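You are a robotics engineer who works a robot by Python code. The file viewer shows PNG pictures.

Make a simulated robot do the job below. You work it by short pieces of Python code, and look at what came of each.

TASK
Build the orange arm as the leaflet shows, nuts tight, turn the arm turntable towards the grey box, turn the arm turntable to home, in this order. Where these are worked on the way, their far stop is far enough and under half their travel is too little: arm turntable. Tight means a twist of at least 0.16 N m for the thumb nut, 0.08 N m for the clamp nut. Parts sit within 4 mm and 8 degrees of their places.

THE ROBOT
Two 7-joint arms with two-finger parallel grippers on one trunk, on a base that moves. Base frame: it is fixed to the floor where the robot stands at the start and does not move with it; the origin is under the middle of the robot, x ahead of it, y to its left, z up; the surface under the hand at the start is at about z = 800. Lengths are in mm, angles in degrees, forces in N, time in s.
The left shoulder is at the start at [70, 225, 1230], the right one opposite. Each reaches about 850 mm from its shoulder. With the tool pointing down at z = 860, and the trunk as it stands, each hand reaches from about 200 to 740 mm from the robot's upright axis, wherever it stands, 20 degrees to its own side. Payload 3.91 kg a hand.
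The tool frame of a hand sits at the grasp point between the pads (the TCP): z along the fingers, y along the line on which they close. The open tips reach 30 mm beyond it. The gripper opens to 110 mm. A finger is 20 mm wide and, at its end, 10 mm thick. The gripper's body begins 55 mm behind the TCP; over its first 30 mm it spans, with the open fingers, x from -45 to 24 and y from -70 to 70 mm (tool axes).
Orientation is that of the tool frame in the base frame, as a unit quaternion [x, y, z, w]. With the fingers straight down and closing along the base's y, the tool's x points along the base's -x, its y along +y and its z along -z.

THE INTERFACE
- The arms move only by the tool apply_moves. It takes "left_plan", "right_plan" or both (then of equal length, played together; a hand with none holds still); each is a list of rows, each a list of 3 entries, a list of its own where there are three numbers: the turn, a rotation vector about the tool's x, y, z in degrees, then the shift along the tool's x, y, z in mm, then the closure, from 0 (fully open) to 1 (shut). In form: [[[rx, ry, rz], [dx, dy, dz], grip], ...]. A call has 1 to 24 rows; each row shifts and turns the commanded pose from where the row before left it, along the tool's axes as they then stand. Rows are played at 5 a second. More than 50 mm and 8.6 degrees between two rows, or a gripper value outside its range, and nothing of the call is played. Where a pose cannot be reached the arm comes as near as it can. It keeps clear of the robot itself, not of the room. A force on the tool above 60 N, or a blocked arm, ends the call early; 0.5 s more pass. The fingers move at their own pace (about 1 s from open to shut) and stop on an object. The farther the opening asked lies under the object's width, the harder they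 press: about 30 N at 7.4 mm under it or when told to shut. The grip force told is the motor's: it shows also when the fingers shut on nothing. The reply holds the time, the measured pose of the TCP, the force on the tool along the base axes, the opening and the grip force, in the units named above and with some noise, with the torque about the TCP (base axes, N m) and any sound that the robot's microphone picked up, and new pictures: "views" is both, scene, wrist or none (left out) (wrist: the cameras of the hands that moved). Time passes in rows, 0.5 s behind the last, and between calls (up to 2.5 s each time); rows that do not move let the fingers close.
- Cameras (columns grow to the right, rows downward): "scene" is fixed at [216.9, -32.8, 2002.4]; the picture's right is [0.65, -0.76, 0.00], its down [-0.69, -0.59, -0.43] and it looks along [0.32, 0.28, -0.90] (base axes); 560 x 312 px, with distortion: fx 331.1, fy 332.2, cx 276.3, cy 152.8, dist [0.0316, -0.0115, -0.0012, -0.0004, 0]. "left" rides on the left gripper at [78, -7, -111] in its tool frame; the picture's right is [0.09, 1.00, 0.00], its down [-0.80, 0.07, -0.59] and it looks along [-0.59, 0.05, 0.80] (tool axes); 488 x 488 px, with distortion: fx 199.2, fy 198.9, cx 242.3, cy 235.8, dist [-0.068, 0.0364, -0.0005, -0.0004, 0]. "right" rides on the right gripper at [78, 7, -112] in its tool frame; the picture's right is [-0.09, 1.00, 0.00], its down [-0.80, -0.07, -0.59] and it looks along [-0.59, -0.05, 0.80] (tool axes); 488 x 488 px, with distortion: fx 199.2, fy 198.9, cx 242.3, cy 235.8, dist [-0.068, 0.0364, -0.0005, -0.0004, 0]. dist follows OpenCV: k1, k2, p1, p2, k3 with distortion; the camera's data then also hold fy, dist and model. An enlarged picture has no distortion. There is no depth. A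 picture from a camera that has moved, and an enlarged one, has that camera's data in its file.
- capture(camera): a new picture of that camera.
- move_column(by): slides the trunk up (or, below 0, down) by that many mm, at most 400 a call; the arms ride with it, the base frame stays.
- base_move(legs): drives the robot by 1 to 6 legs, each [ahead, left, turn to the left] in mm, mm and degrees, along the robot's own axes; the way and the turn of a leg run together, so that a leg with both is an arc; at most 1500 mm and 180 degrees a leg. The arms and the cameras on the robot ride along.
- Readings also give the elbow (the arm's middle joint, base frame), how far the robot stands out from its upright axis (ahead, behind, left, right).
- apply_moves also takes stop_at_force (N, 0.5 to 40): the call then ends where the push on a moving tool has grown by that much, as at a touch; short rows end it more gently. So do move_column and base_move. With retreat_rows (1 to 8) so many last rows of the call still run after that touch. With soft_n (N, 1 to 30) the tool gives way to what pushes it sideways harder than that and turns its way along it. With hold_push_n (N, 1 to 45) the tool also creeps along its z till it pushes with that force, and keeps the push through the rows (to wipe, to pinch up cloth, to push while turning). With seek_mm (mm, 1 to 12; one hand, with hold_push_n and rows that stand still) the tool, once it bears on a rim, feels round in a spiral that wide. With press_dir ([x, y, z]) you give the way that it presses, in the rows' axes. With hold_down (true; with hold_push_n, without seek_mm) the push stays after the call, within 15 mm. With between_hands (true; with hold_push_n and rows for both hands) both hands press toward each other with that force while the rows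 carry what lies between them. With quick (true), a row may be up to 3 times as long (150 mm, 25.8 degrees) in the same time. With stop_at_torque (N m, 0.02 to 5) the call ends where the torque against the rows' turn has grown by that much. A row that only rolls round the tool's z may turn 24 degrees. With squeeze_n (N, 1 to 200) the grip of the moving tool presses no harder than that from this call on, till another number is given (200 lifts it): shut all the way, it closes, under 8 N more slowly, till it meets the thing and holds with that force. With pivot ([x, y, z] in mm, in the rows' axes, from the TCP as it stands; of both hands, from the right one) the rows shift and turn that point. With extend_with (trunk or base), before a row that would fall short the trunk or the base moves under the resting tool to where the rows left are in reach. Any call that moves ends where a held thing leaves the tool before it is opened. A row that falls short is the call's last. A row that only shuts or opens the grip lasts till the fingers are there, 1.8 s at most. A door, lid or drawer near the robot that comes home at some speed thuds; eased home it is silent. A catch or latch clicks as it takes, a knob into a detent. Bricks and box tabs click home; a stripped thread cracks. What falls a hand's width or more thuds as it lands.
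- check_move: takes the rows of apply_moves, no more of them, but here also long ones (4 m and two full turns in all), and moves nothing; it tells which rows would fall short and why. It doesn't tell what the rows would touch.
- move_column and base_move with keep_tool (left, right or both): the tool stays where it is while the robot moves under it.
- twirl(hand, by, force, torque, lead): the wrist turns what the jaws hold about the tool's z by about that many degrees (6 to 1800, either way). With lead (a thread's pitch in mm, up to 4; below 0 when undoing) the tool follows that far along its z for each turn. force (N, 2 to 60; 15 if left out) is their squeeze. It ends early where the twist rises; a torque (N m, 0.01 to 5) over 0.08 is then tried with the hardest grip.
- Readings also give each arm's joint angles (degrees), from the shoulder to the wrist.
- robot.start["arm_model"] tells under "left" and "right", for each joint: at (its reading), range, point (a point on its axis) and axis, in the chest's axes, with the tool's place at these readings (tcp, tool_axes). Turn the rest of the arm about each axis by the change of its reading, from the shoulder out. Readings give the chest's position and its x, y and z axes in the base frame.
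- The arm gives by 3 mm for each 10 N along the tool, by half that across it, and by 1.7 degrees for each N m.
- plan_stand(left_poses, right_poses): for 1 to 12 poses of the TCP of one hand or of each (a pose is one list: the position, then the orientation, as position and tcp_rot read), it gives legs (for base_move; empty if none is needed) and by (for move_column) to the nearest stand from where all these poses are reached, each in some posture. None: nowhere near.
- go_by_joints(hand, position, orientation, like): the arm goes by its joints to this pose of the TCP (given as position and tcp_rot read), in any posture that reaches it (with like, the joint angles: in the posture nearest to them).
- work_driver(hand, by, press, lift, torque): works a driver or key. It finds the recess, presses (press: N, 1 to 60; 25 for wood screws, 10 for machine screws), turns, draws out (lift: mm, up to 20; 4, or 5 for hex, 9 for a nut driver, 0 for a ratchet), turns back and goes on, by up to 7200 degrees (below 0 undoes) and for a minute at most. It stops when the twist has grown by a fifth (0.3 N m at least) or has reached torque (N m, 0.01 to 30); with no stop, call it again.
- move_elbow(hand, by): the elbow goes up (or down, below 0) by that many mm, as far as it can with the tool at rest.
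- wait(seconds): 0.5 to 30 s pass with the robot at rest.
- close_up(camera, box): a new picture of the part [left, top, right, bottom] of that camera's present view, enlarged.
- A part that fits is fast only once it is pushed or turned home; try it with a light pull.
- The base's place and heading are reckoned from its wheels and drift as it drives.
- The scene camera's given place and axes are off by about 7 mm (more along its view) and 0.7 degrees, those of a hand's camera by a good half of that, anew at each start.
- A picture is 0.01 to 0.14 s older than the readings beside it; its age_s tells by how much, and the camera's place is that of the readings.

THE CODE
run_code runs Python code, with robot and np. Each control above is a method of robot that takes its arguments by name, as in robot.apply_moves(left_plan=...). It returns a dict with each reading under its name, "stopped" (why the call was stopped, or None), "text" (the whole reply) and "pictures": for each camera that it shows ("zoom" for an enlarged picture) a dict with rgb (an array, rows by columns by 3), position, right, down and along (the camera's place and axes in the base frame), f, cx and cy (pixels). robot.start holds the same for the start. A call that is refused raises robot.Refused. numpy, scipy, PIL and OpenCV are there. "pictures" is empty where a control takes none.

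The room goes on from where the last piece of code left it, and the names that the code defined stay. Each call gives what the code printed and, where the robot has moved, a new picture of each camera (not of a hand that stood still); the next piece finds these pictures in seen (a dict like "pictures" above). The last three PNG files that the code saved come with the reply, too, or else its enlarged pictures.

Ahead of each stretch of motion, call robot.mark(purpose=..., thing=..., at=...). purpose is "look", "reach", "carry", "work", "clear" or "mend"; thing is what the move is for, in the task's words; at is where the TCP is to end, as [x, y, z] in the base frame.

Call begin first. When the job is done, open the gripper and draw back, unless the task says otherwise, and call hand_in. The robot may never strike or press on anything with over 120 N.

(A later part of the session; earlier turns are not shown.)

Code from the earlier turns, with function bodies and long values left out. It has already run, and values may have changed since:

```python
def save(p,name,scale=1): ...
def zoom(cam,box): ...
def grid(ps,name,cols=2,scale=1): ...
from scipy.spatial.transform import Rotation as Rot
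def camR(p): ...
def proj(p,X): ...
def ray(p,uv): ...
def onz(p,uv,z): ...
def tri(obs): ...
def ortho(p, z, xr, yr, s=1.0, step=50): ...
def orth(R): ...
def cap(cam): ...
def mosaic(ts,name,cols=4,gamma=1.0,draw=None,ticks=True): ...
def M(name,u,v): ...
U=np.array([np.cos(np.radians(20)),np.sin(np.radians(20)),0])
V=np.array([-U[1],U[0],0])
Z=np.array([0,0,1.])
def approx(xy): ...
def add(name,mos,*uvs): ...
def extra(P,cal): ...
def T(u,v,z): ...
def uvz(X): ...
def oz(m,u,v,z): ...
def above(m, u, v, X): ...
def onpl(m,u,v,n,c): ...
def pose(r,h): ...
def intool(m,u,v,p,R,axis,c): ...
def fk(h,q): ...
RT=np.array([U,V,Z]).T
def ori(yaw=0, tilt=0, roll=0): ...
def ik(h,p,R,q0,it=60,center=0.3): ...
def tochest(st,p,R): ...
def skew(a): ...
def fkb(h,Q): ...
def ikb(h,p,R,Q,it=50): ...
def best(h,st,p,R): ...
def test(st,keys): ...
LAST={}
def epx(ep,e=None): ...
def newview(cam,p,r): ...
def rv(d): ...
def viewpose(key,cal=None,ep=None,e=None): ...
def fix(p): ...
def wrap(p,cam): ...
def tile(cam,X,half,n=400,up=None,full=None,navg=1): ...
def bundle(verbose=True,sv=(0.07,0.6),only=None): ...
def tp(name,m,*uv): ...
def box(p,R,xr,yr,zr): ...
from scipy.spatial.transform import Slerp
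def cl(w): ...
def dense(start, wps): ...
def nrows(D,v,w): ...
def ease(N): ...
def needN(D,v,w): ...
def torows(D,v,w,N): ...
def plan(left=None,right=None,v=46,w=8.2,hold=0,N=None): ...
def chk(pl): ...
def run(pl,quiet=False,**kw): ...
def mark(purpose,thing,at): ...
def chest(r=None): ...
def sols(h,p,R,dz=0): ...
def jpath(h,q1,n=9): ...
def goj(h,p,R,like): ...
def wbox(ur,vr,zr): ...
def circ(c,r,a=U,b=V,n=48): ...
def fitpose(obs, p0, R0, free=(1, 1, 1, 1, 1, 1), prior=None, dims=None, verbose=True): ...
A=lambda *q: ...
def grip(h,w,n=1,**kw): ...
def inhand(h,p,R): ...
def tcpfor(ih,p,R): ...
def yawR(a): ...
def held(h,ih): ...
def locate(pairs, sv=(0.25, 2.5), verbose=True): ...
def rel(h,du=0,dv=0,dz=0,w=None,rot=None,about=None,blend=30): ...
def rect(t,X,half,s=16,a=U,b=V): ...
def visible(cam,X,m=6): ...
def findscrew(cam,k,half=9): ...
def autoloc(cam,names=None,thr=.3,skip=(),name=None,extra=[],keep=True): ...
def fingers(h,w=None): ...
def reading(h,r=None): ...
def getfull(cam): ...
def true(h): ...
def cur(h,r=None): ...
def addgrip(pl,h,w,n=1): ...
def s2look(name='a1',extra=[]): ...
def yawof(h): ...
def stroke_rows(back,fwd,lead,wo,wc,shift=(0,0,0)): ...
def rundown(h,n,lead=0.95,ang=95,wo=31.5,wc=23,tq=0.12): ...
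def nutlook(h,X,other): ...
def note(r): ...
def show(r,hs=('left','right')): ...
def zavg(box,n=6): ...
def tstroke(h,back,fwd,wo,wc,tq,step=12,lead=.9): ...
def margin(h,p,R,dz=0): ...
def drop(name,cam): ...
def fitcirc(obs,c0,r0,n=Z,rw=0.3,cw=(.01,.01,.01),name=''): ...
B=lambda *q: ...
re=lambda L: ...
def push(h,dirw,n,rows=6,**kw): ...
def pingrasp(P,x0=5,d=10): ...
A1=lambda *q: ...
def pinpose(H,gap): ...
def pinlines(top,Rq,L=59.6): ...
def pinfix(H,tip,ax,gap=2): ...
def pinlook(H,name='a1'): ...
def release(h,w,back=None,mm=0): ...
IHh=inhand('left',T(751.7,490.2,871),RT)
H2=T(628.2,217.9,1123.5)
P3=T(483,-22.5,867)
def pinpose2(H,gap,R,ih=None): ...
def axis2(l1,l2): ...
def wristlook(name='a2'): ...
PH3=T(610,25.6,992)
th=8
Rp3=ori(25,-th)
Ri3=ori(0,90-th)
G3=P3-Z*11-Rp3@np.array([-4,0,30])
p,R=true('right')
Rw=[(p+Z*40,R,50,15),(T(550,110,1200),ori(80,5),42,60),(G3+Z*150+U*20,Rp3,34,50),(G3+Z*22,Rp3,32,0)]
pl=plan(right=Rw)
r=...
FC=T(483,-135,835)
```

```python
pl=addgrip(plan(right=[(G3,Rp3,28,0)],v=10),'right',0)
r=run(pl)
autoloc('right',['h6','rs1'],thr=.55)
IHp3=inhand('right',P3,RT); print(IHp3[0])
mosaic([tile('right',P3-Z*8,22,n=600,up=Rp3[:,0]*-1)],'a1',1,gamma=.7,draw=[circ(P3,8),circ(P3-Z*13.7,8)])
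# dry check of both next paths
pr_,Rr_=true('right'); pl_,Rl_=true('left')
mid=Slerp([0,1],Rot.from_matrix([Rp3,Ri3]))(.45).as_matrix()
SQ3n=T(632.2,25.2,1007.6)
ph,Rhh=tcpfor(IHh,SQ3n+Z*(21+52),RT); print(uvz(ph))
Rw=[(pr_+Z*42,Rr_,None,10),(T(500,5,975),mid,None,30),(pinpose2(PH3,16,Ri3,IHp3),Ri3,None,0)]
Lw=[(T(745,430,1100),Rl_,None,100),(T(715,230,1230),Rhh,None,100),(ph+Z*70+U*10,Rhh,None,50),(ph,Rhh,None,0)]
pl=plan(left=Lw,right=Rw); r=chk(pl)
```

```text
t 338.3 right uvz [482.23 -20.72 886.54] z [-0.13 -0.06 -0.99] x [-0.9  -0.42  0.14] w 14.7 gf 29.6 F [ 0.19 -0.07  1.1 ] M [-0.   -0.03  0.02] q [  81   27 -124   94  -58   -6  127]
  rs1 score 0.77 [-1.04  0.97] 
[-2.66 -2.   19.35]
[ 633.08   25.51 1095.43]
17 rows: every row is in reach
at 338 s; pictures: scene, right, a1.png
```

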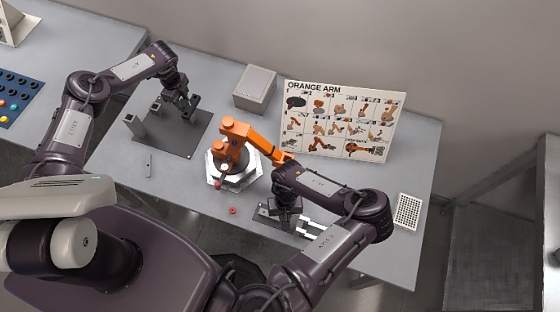

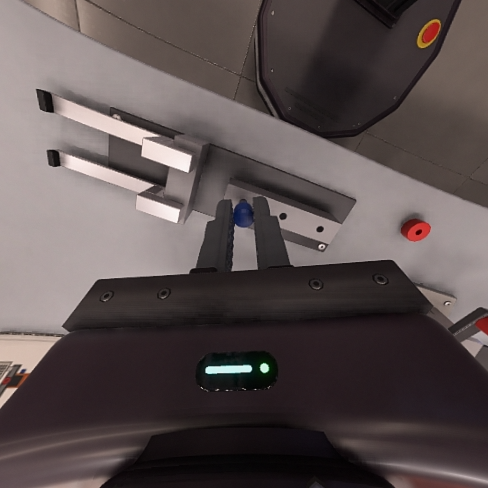

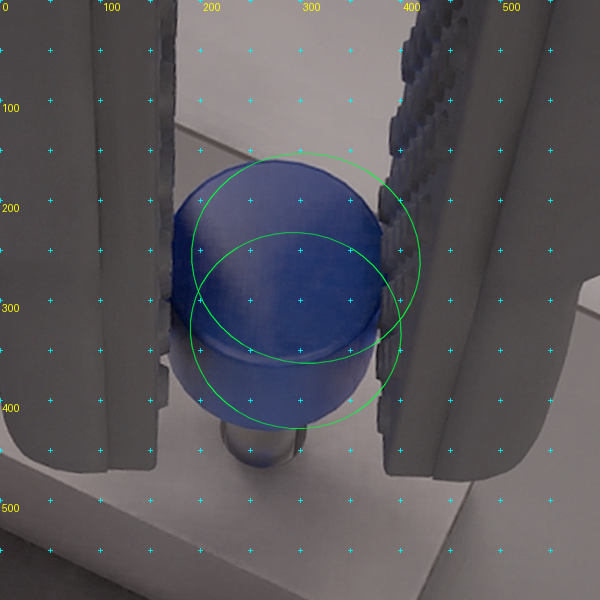

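```python
IHp3=(np.array([-2.5,0,19.3]),IHp3[1])
Rw=[(pr_+Z*42,Rr_,None,10),(T(500,5,975),mid,None,30),(pinpose2(PH3,16,Ri3,IHp3),Ri3,None,0)]
Lw=[(T(745,430,1100),Rl_,None,100),(T(715,230,1230),Rhh,None,100),(ph+Z*70+U*10,Rhh,None,50),(ph,Rhh,None,0)]
pl=plan(left=Lw,right=Rw,N=20); r=chk(pl)
if 'would fall short' not in r['text']:
    mark('carry','black hand part and pin 3',ph-Z*52)
    r=run(pl)
    autoloc('right',thr=.6,name='a3'); autoloc('left',thr=.6,name='a2')
    pn,Rn_=held('left',IHh); print(uvz(pn),Rot.from_matrix(RT.T@Rn_).as_euler('ZYX',degrees=True))
    dr=box(pn,Rn_,(-11.3,11.3),(-11.3,11.3),(-62,-21))+box(SQ3n,RT,(-12.2,12.2),(-13.2,13.2),(0,.01))
    mosaic([tile('left',SQ3n+Z*15,45,n=533,up=Z),tile('right',SQ3n+Z*10,45,n=533,up=Z),tile('scene',SQ3n+Z*15,55,n=533,up=Z)],'a1',3,gamma=.7,draw=dr)
```

```text
20 rows: every row is in reach
t 343.8 left uvz [ 631.85   28.05 1096.51] z [ 0.   -0.06 -1.  ] x [-0.    1.   -0.06] w 35.1 gf 30.3 F [-0.54 -0.02 -1.  ] M [0.01 0.05 0.03] q [ 104   -9 -117   64  -66   25   80]
t 343.8 right uvz [514.24  26.   992.33] z [ 0.99 -0.   -0.14] x [-0.14  0.   -0.99] w 14.7 gf 30.0 F [ 0.03  0.09 -0.3 ] M [0.   0.01 0.03] q [  20   36 -101  104   84  -21   26]
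  h2 score 0.00 [-5.16  0.7 ] no
  rs1 score 0.91 [-1.91  1.87] 
[ 630.93   27.74 1081.69] [-0.07  0.16  0.03]
at 344 s; pictures: scene, right, left, a2.png, a1.png
```

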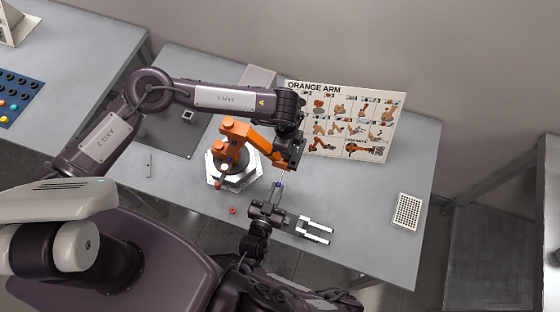

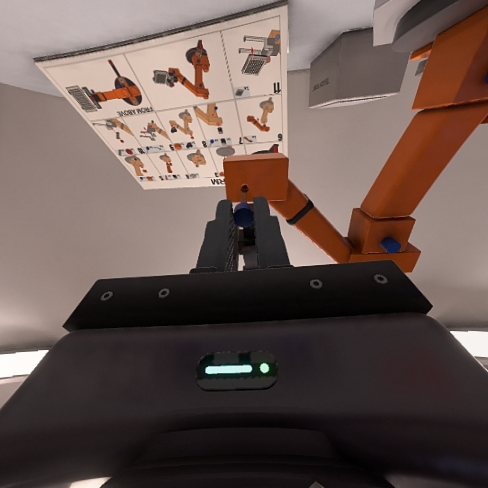

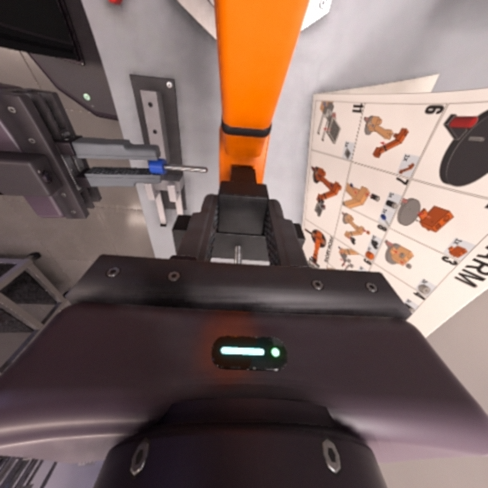

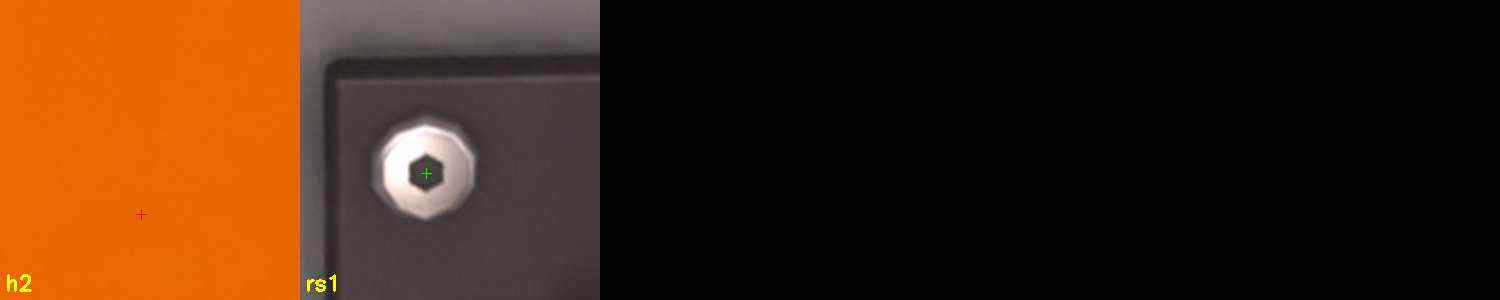

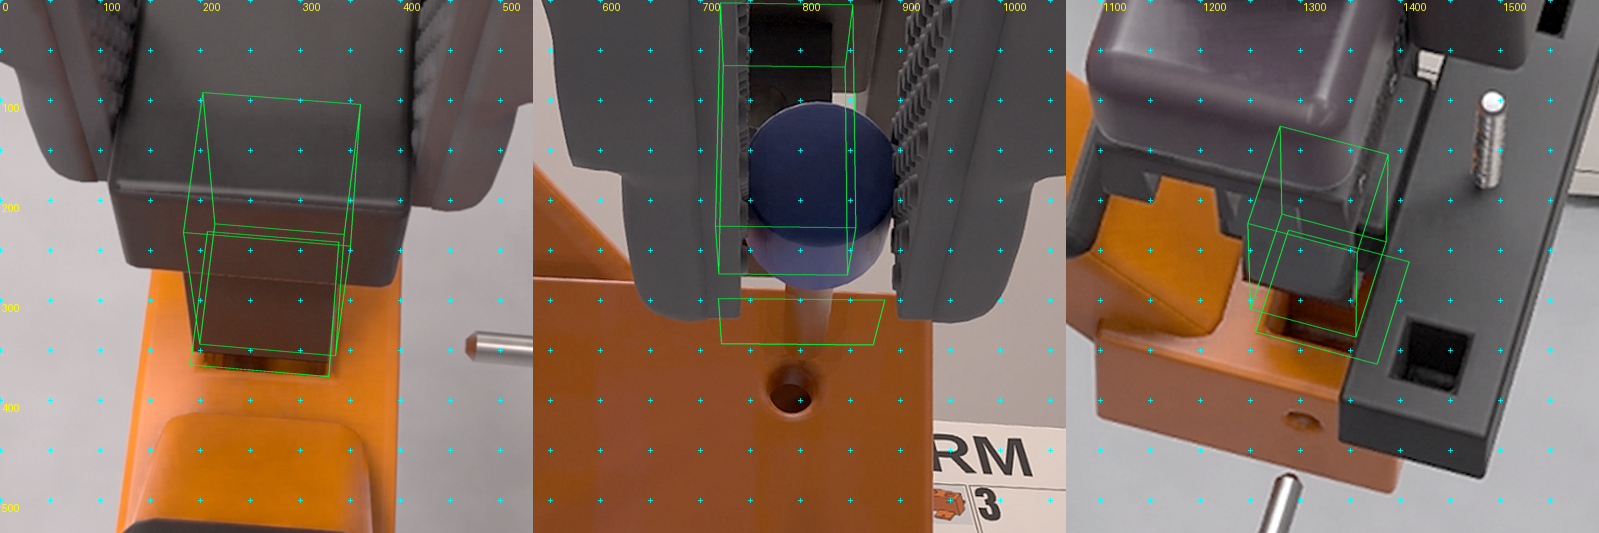

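```python
mosaic([tile('right',T(621,26,1045),28,n=533,up=Z,navg=3),tile('left',T(632,34,1020),25,n=533,up=Z,navg=3),tile('scene',T(625,25,1015),30,n=533,up=Z,navg=3)],'a1',3,gamma=.45)
mosaic([tile('right',T(610,26,992),28,n=533,up=Z,navg=2),tile('left',T(595,26,992),35,n=533,up=Z,navg=2),tile('scene',T(595,25,992),35,n=533,up=Z,navg=2)],'a2',3,gamma=.6)
```

```text
at 344 s; pictures: a1.png, a2.png
```

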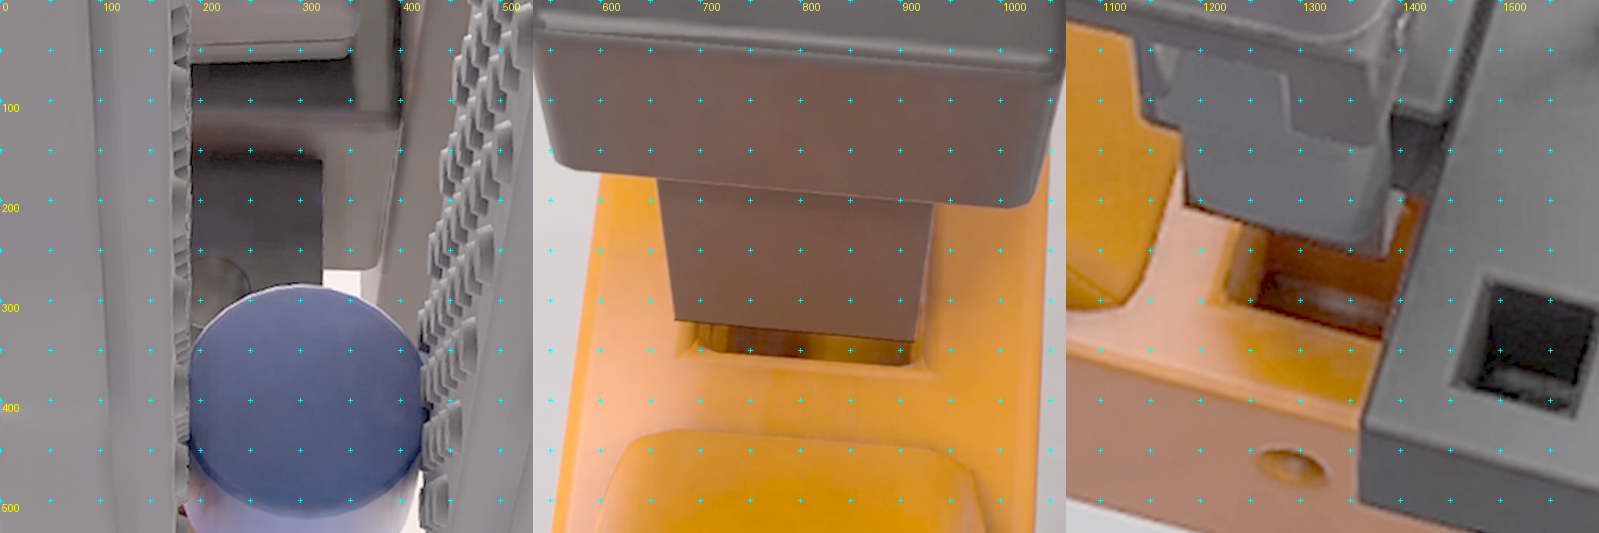

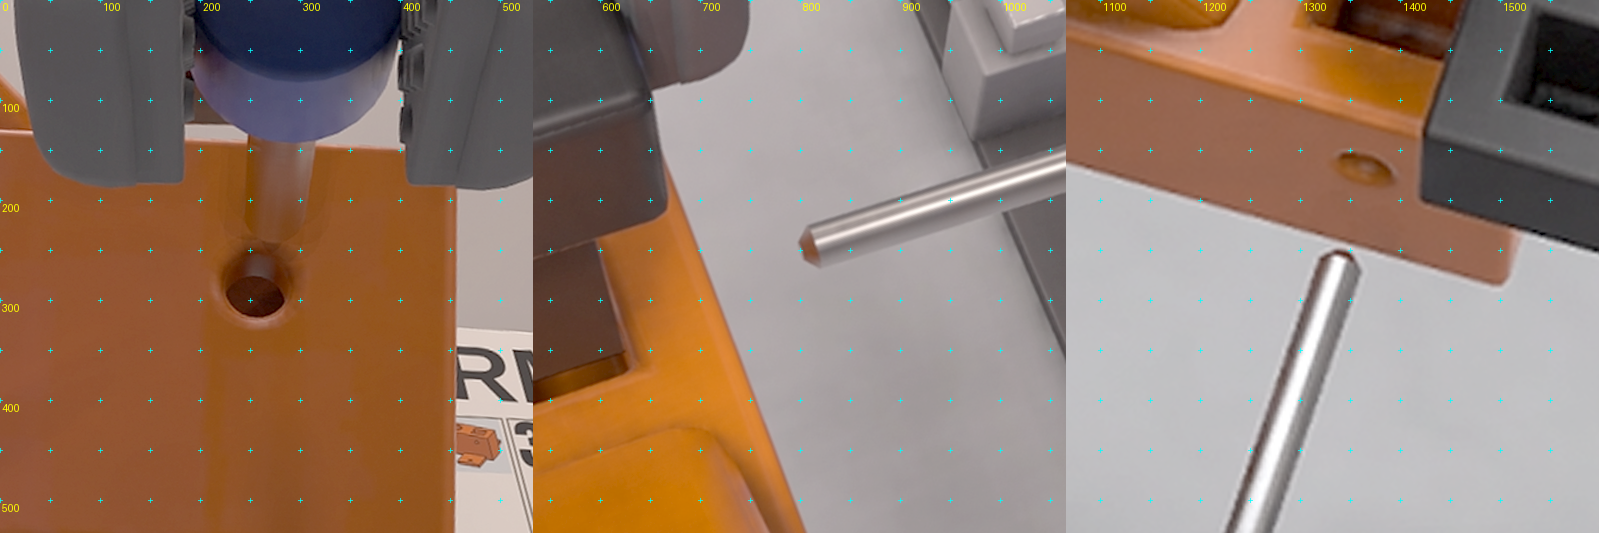

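```python
print('R tenon edge',uvz(onpl('a1',322,200,U,620)),'tenon hole',uvz(onpl('a1',208,293,U,620)),'tenon root',uvz(onpl('a1',322,158,U,620)))
print('R blk hole',uvz(onpl('a2',257,286,U,610)),'end',uvz(onpl('a2',456,286,U,610)),'top',uvz(onpl('a2',400,148,U,610)))
for vv in (41,):
    print('L tenon',[uvz(onpl('a1',*q,V,vv)) for q in [(676,320),(915,341)]])
print('L socket inner',[uvz(oz('a1',*q,1007)) for q in [(700,352),(912,365)]],'outer',[uvz(oz('a1',*q,1007.6)) for q in [(680,358),(930,378)]])
print('L neck',[uvz(oz('a1',*q,1060.7)) for q in [(556,168),(1030,210)]])
print('L blk sides',[uvz(oz('a1',*q,1007.6)) for q in [(580,320),(1044,350)]])
print('S hole',uvz(onpl('a2',1364,169,U,610)),'S sock',uvz(oz('a1',1208,304,1007.6)))
tp('hole RS','a2',(257,286),(1364,169))
tp('tip LS','a2',(800,248),(1342,253))
```

```text
R tenon edge [ 620.     20.08 1052.43] tenon hole [ 620.     32.06 1041.27] tenon root [ 620.     20.03 1057.54]
R blk hole [610.    26.94 989.82] end [610.     6.03 989.98] top [ 610.     11.66 1005.23]
L tenon [array([ 642.7 ,   41.  , 1021.22]), array([ 620.62,   41.  , 1021.53])]
L socket inner [array([ 641.36,   38.72, 1007.  ]), array([ 620.41,   38.01, 1007.  ])] outer [array([ 643.19,   39.76, 1007.6 ]), array([ 618.56,   39.41, 1007.6 ])]
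L neck [array([ 649.11,   44.84, 1060.7 ]), array([ 613.78,   44.77, 1060.7 ])]
L blk sides [array([ 653.53,   36.76, 1007.6 ]), array([ 607.61,   35.38, 1007.6 ])]
S hole [610.    25.31 990.74] S sock [ 619.72   38.08 1007.6 ]
hole RS                [610.4   26.18 989.83] [0.76, 0.76]
tip LS                 [595.1   24.43 995.58] [0.84, 0.84]
at 344 s; pictures: none, as the robot has not moved
```

```python
pl=plan(left=[rel('left',-1,-4.9,-5,blend=3),rel('left',-1,-4.9,-57)],v=5)
r=run(pl,stop_at_force=7)
mosaic([tile('right',T(612,26,1005),35,n=533,up=Z),tile('left',T(632,34,1012),35,n=533,up=Z),tile('scene',T(615,25,1005),40,n=533,up=Z)],'a1',3,gamma=.55)
```

```text
|| stopped in row 12 (left hand): the force on the tool changed by as much as was asked; the commanded pose now lies on the row's line, as far along as the tool got
t 346.6 left uvz [ 632.35   21.8  1056.21] z [ 0.   -0.05 -1.  ] x [-0.01  1.   -0.05] w 35.1 gf 29.8 F [ 0.59  0.74 -0.7 ] M [0.02 0.02 0.02] q [  99  -11 -119   59  -64   23   80]
at 347 s; pictures: scene, left, a1.png
```

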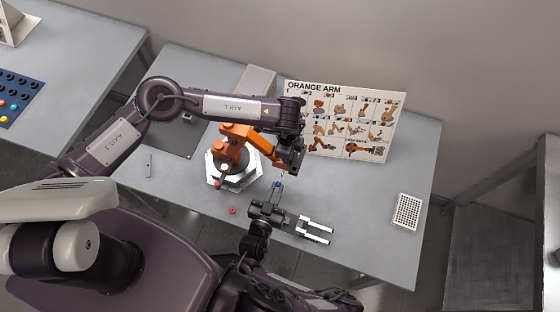

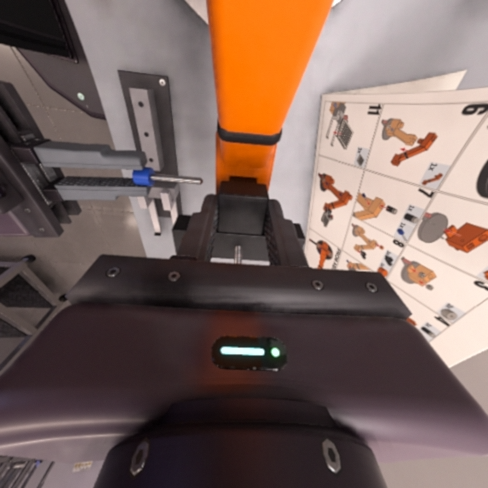

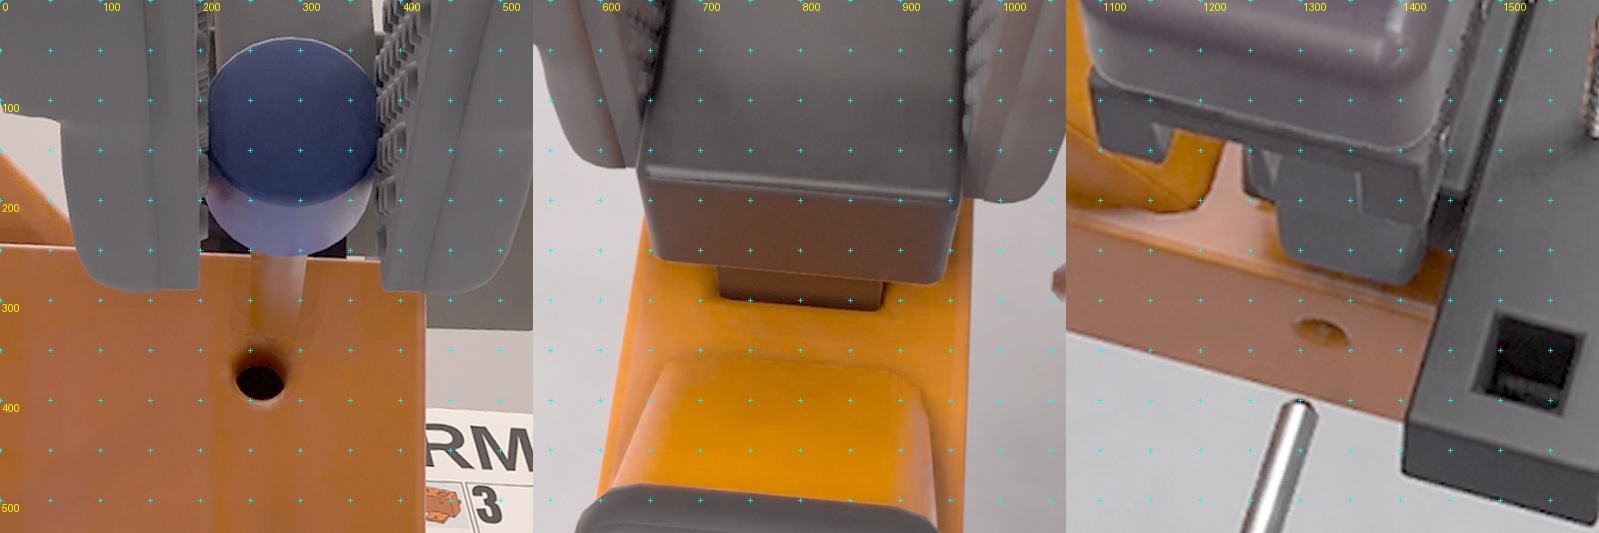

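```python
print(LAST['r']['text'][:900])
print('S hole',uvz(onpl('a1',1322,331,U,610)),'R hole',uvz(onpl('a1',260,372,U,610)),'R top',uvz(onpl('a1',340,258,U,610)),uvz(onpl('a1',5,245,U,610)),'tenon edge',uvz(onpl('a1',346,250,U,620)),'end',uvz(onpl('a1',425,340,U,610)))
print('L',[uvz(oz('a1',*q,1007.6)) for q in [(720,297),(880,311),(612,380),(968,380)]])
mosaic([tile('left',T(632,38,1010),18,n=700,up=Z,navg=3),tile('right',T(612,26,1000),60,n=700,up=Z,navg=2)],'a2',2,gamma=.5)
```

```text
time_s: 346.6
left_position: [588.2, 237.2, 1056.3]
left_tcp_rot: [0.571, 0.821, -0.014, 0.021]
left_contact_force: [0.3, 0.9, -0.7]
left_moment: [0.01, 0.03, 0.02]
left_width: 35.1
left_gripper_force: 29.8
left_joint angles: [98.6, -11.3, -119.1, 59.3, -63.8, 23.0, 79.9]
left_elbow: [362.2, 428.3, 1415.6]
right_position: [476.0, 201.1, 992.5]
right_tcp_rot: [-0.129, 0.743, 0.113, 0.647]
right_contact_force: [-0.3, -0.4, -0.1]
right_moment: [0.01, 0.02, 0.01]
right_width: 14.7
right_gripper_force: 30.2
right_joint angles: [20.4, 35.9, -100.6, 103.8, 84.1, -21.2, 25.6]
right_elbow: [304.1, -142.8, 1138.2]
left joints allow a turn about the tool's z of: [120.0, -110.0]
trunk travel left (down, up): [-874.0, 66.0]
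robot x, y, heading: [55.1, 189.8, 14.8]
stands out: [587.0, 265.0, 288.0, 455.0]
chest position: [59.3, 190.7, 1378.2]
chest axes: [[0.9672, 0.2539, -0.0039], [-0.2539, 0.9672, 0
S hole [610.    25.08 991.34] R hole [610.    26.82 990.05] R top [ 610.     16.4  1005.52] [ 610.     60.01 1006.87] tenon edge [ 620.     14.82 1010.14] end [610.     5.6  994.47]
L [array([ 642.22,   37.68, 1007.6 ]), array([ 620.79,   37.35, 1007.6 ]), array([ 654.56,   50.84, 1007.6 ]), array([ 608.63,   45.77, 1007.6 ])]
at 347 s; pictures: a2.png
```

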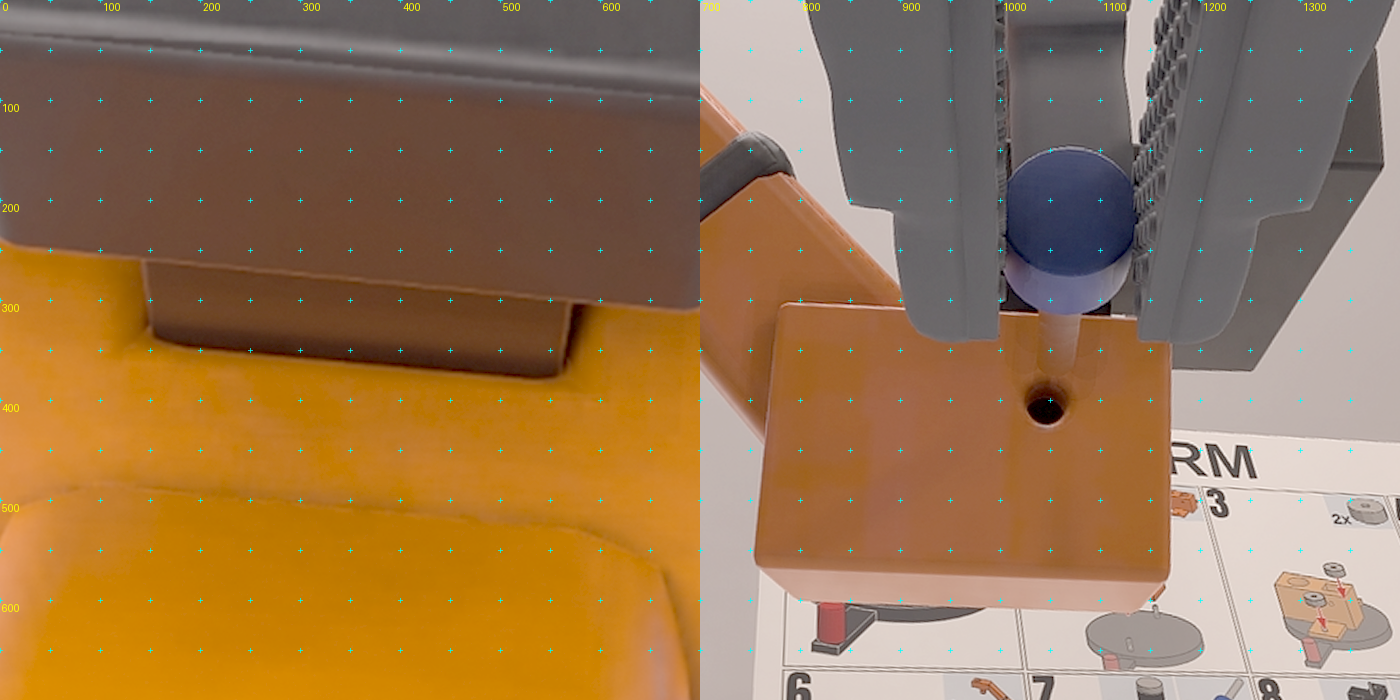

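```python
pl=plan(left=[rel('left',0,0,-15)],v=2.5)
r=run(pl,stop_at_force=13)
mosaic([tile('right',T(612,26,1005),35,n=533,up=Z),tile('left',T(632,34,1012),35,n=533,up=Z),tile('scene',T(615,25,1005),40,n=533,up=Z)],'a1',3,gamma=.55)
```

```text
|| stopped in row 8 (left hand): the force on the tool changed by as much as was asked; the commanded pose now lies on the row's line, as far along as the tool got
t 348.8 left uvz [ 632.79   21.53 1049.11] z [ 0.01 -0.05 -1.  ] x [-0.01  1.   -0.05] w 35.1 gf 30.0 F [ 0.46  0.68 -2.1 ] M [-0.04 -0.01  0.02] q [  98  -11 -119   59  -63   22   80]
at 349 s; pictures: scene, left, a1.png
```

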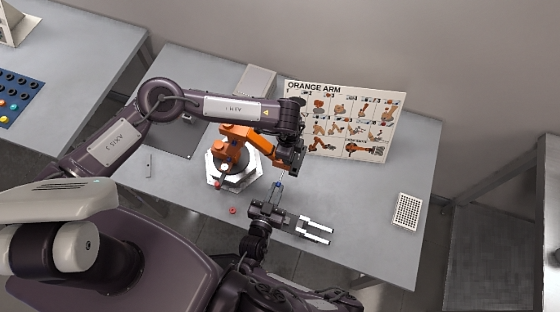

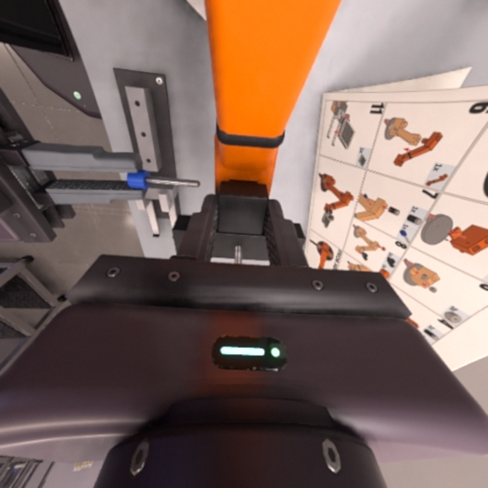

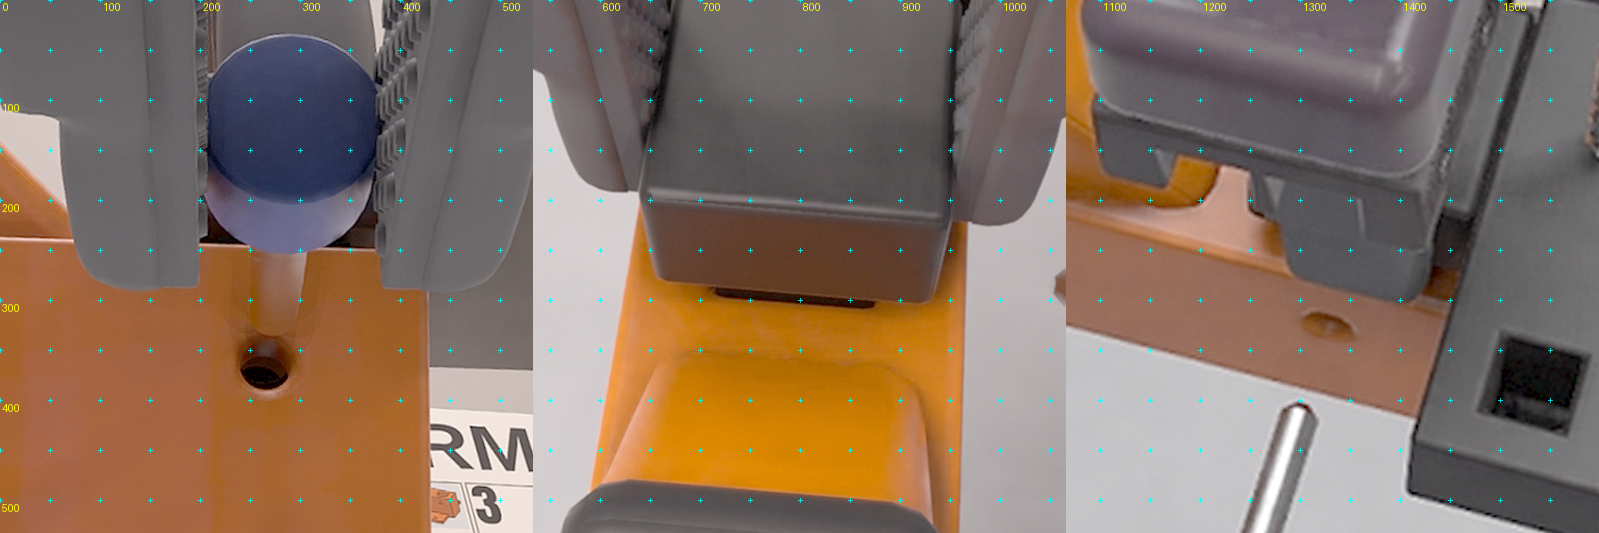

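```python
mark('work','black hand part',true('left')[0]-Z*4)
r=push('left',-Z,18,rows=6)
mosaic([tile('right',T(612,26,1005),35,n=533,up=Z),tile('left',T(632,34,1012),35,n=533,up=Z),tile('scene',T(615,25,1005),40,n=533,up=Z)],'a1',3,gamma=.55)
```

```text
t 350.4 left uvz [ 631.31   20.68 1036.31] z [ 0.01 -0.05 -1.  ] x [-0.    1.   -0.05] w 35.2 gf 30.0 F [-0.48 -1.97  6.73] M [0.37 0.13 0.18] q [  96  -13 -120   56  -63   22   79]
at 350 s; pictures: scene, left, a1.png
```

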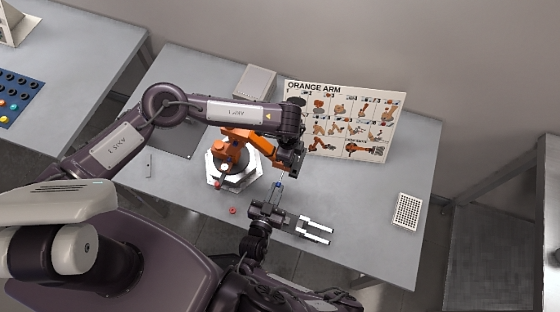

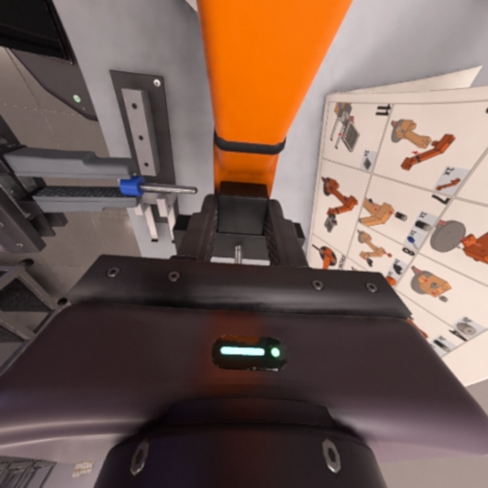

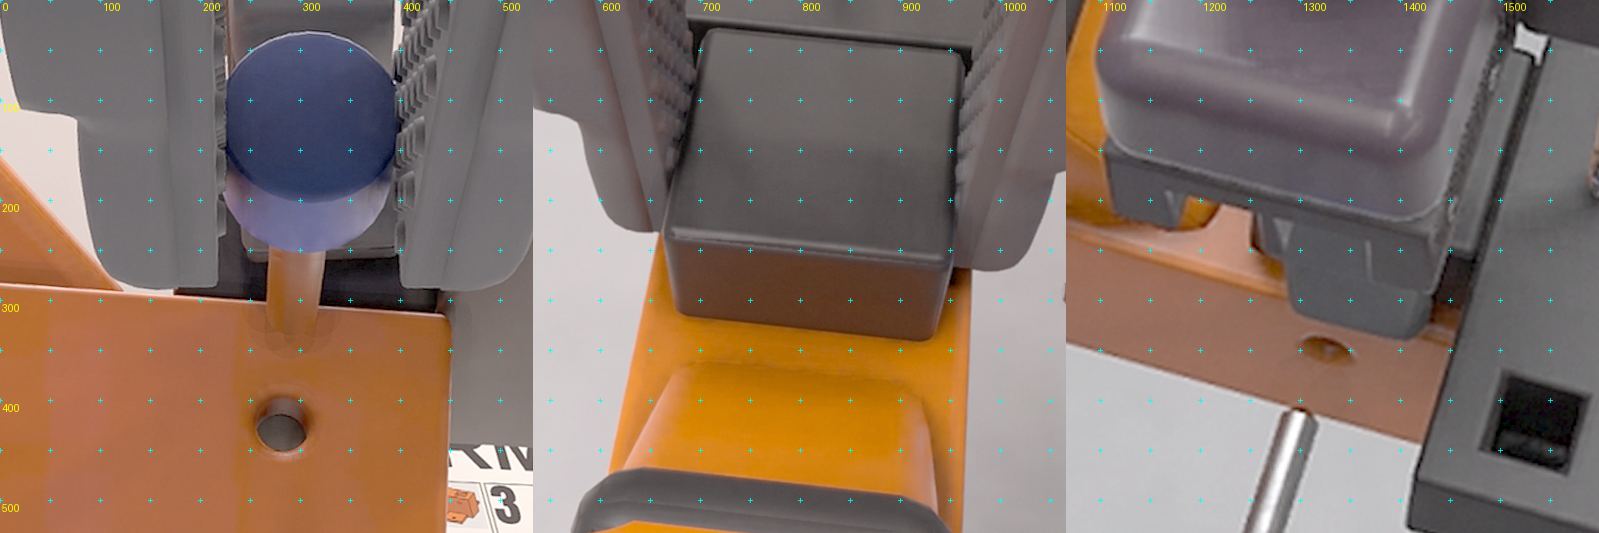

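```python
pl=plan(left=[rel('left',0,.5,7)],v=4,hold=2)
r=run(pl); show(r,['right'])
mosaic([tile('right',T(605,26,992),25,n=533,up=Z,navg=2),tile('left',T(595,26,992),30,n=533,up=Z,navg=2),tile('scene',T(597,25,992),30,n=533,up=Z,navg=2)],'a1',3,gamma=.6)
```

```text
t 351.2 left uvz [ 632.6    21.6  1039.71] z [ 0.   -0.05 -1.  ] x [ 0.    1.   -0.05] w 35.1 gf 30.0 F [-0.99 -2.49  4.94] M [0.07 0.11 0.06] q [  96  -12 -120   58  -63   22   79]
t 351.2 right uvz [513.86  23.8  992.43] z [ 0.99  0.   -0.14] x [-0.14  0.   -0.99] w 14.7 gf 30.4 F [-0.01  0.03 -0.23] M [0.   0.   0.01] q [  20   36 -101  104   84  -21   26]
at 351 s; pictures: scene, a1.png
```

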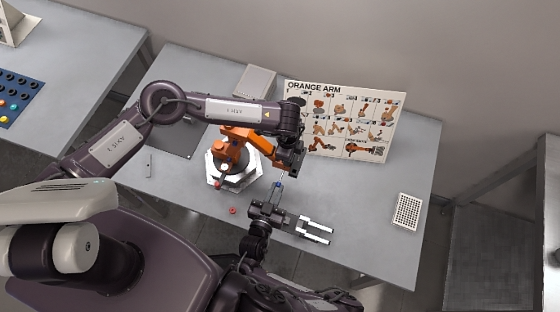

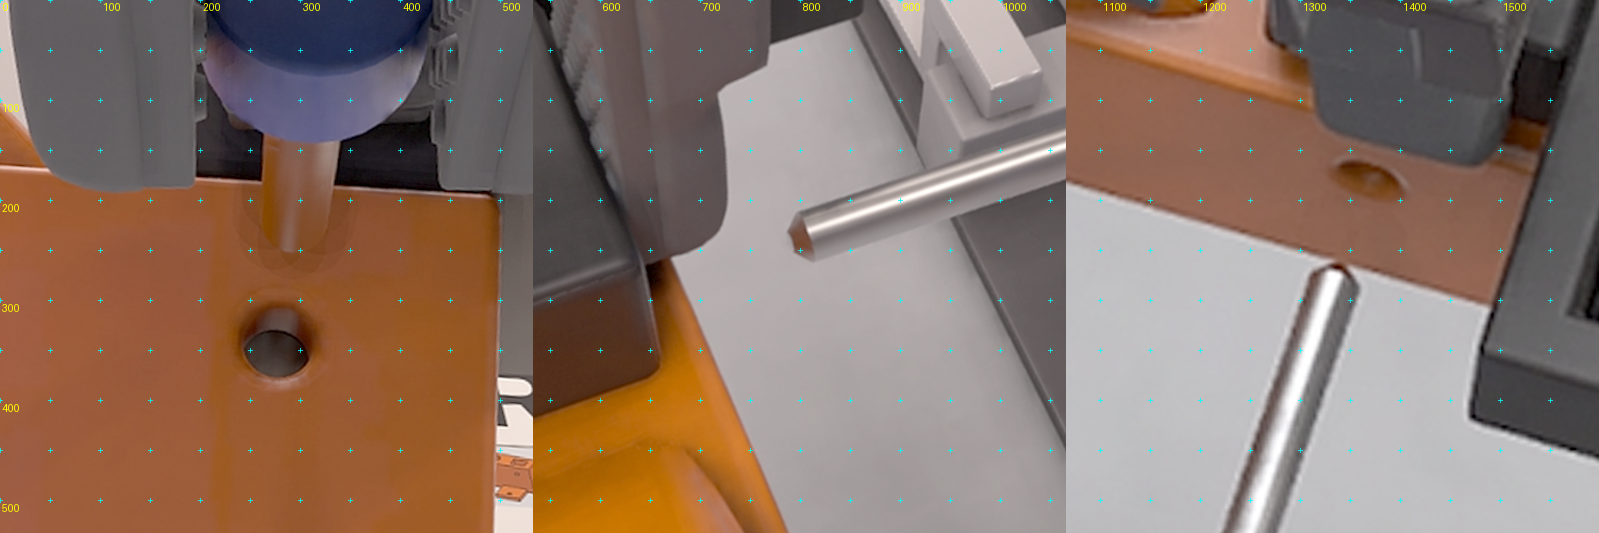

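```python
top,Rq=held('right',IHp3); ax=-Rq[:,2]; tipm=top+ax*59.6; print(uvz(tipm),uvz(ax).round(3))
o,d=ray(*A(1340,266)); tipS=o+d*((tipm-o)@d); dl=tipS-tipm; print('delta',uvz(dl))
o1,d1=ray(*A(279,340)); o2,d2=ray(*A(1369,180))
s=np.linalg.lstsq(np.array([d1,-d2]).T,o2-(o1+dl),rcond=None)[0]; Ha=o1+dl+d1*s[0]; Hb=o2+d2*s[1]; print(uvz(Ha),uvz(Hb),'hole-tip',uvz((Ha+Hb)/2-tipS))
mosaic([tile('right',top+ax*35,35,n=533,up=Z),tile('left',top+ax*30,40,n=533,up=Z),tile('scene',top+ax*30,40,n=533,up=Z)],'a2',3,gamma=.6,draw=pinlines(top,Rq))
```

```text
[592.92  23.64 992.36] [ 1. -0.  0.]
delta [3.62 0.28 1.47]
[610.43  25.03 986.78] [610.43  24.82 986.75] hole-tip [13.89  1.01 -7.06]
at 351 s; pictures: a2.png
```

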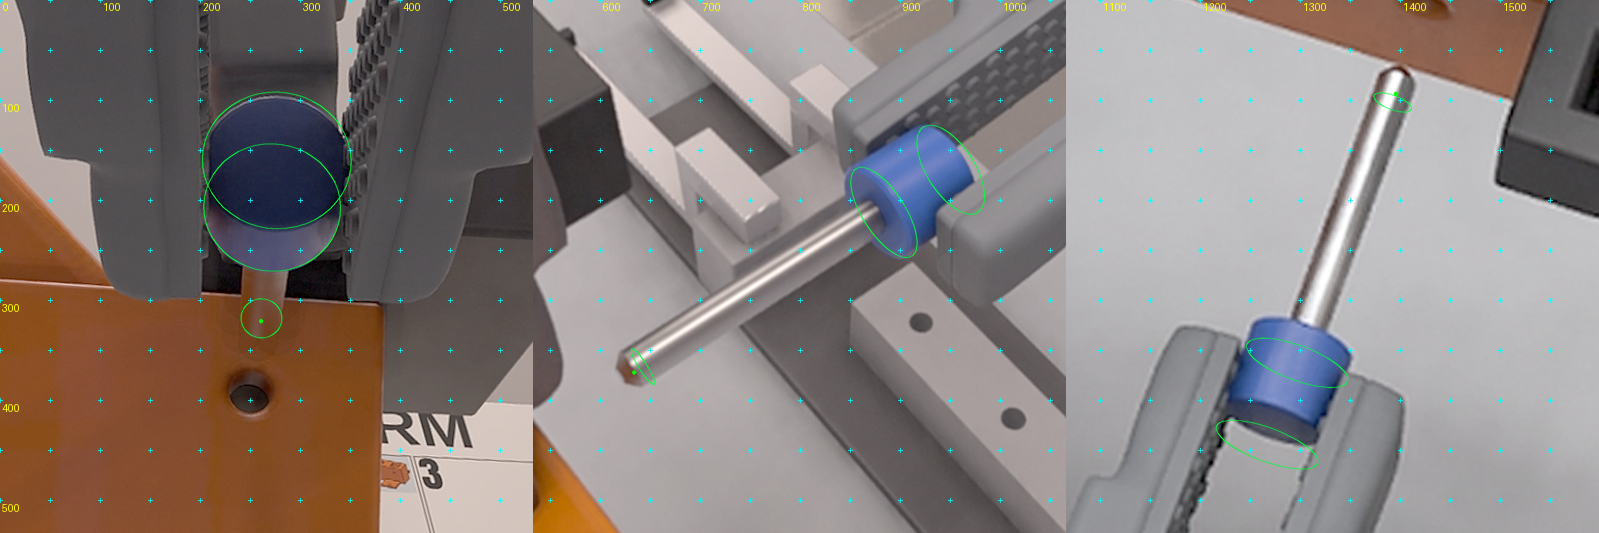

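```python
tipm=top+ax*61.5
o,d=ray(*A(1340,266)); tipS=o+d*((tipm-o)@d); dl=tipS-tipm
s=np.linalg.lstsq(np.array([d1,-d2]).T,o2-(o1+dl),rcond=None)[0]; Ha=o1+dl+d1*s[0]; Hb=o2+d2*s[1]; e=uvz((Ha+Hb)/2-tipS); print('hole-tip',e)
pl=plan(right=[rel('right',7,e[1],e[2],blend=2),rel('right',e[0]+38,e[1],e[2])],v=5); r=chk(pl)
if 'would fall short' not in r['text']:
    mark('carry','pin 3',true('right')[0]+T(e[0]+46,e[1],e[2]))
    r=run(pl,stop_at_force=7); show(r,['left'])
    mosaic([tile('right',T(600,26,990),30,n=533,up=Z),tile('left',T(595,26,988),35,n=533,up=Z),tile('scene',T(592,25,988),35,n=533,up=Z)],'a1',3,gamma=.6)
```

```text
hole-tip [13.72  0.97 -6.63]
13 rows: every row is in reach
t 354.3 right uvz [565.12  25.57 986.52] z [ 0.99  0.   -0.14] x [-0.14  0.   -0.99] w 14.7 gf 30.0 F [0.56 0.97 0.3 ] M [-0.02  0.03  0.04] q [ 13  34 -82  99  68 -18  27]
t 354.3 left uvz [ 632.6    21.6  1039.71] z [ 0.   -0.05 -1.  ] x [ 0.    1.   -0.05] w 35.1 gf 29.8 F [-0.77 -2.7   4.9 ] M [0.06 0.06 0.04] q [  96  -12 -120   58  -63   22   79]
at 354 s; pictures: scene, right, a1.png
```

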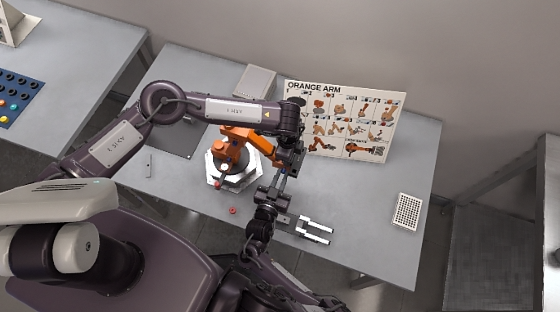

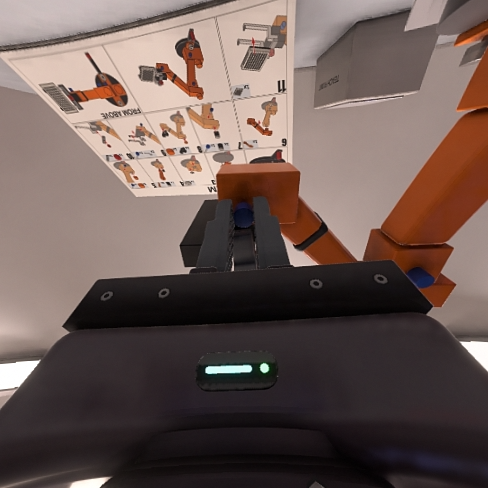

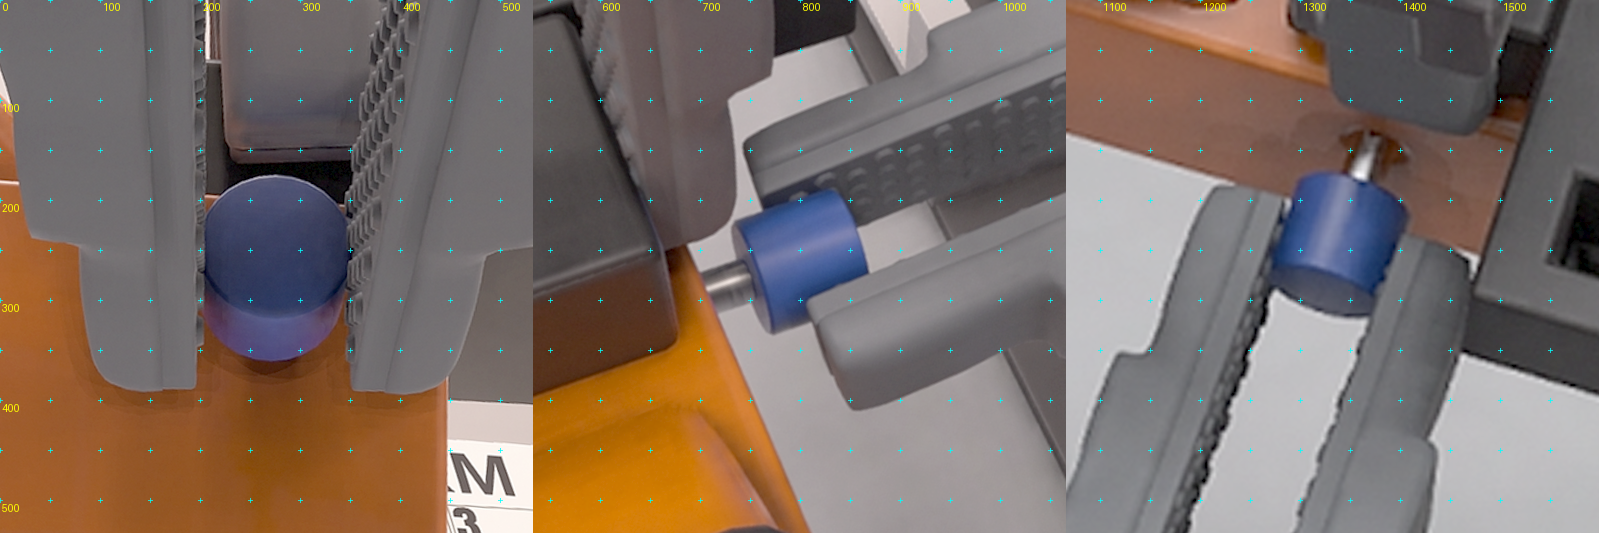

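```python
mark('work','pin 3',true('right')[0]+U*9)
pl=plan(right=[rel('right',16,0,0)],v=2.2)
r=run(pl,stop_at_force=10); show(r,['left'])
mosaic([tile('right',T(603,26,988),25,n=533,up=Z),tile('left',T(600,26,988),25,n=533,up=Z),tile('scene',T(600,25,988),25,n=533,up=Z)],'a1',3,gamma=.6)
```

```text
|| stopped in row 9 (right hand): the force on the tool changed by as much as was asked; the commanded pose now lies on the row's line, as far along as the tool got
t 356.6 right uvz [575.95  24.63 986.92] z [ 0.99  0.   -0.14] x [-0.14  0.   -0.99] w 14.7 gf 30.2 F [-2.21  0.06  1.2 ] M [-0.01 -0.04  0.06] q [ 14  33 -81  98  67 -18  28]
t 356.6 left uvz [ 634.14   21.15 1039.41] z [ 0.01 -0.05 -1.  ] x [-0.01  1.   -0.05] w 35.1 gf 30.2 F [-0.84 -1.72  1.8 ] M [-0.05  0.1   0.04] q [  96  -12 -120   57  -63   22   79]
at 357 s; pictures: scene, right, a1.png
```

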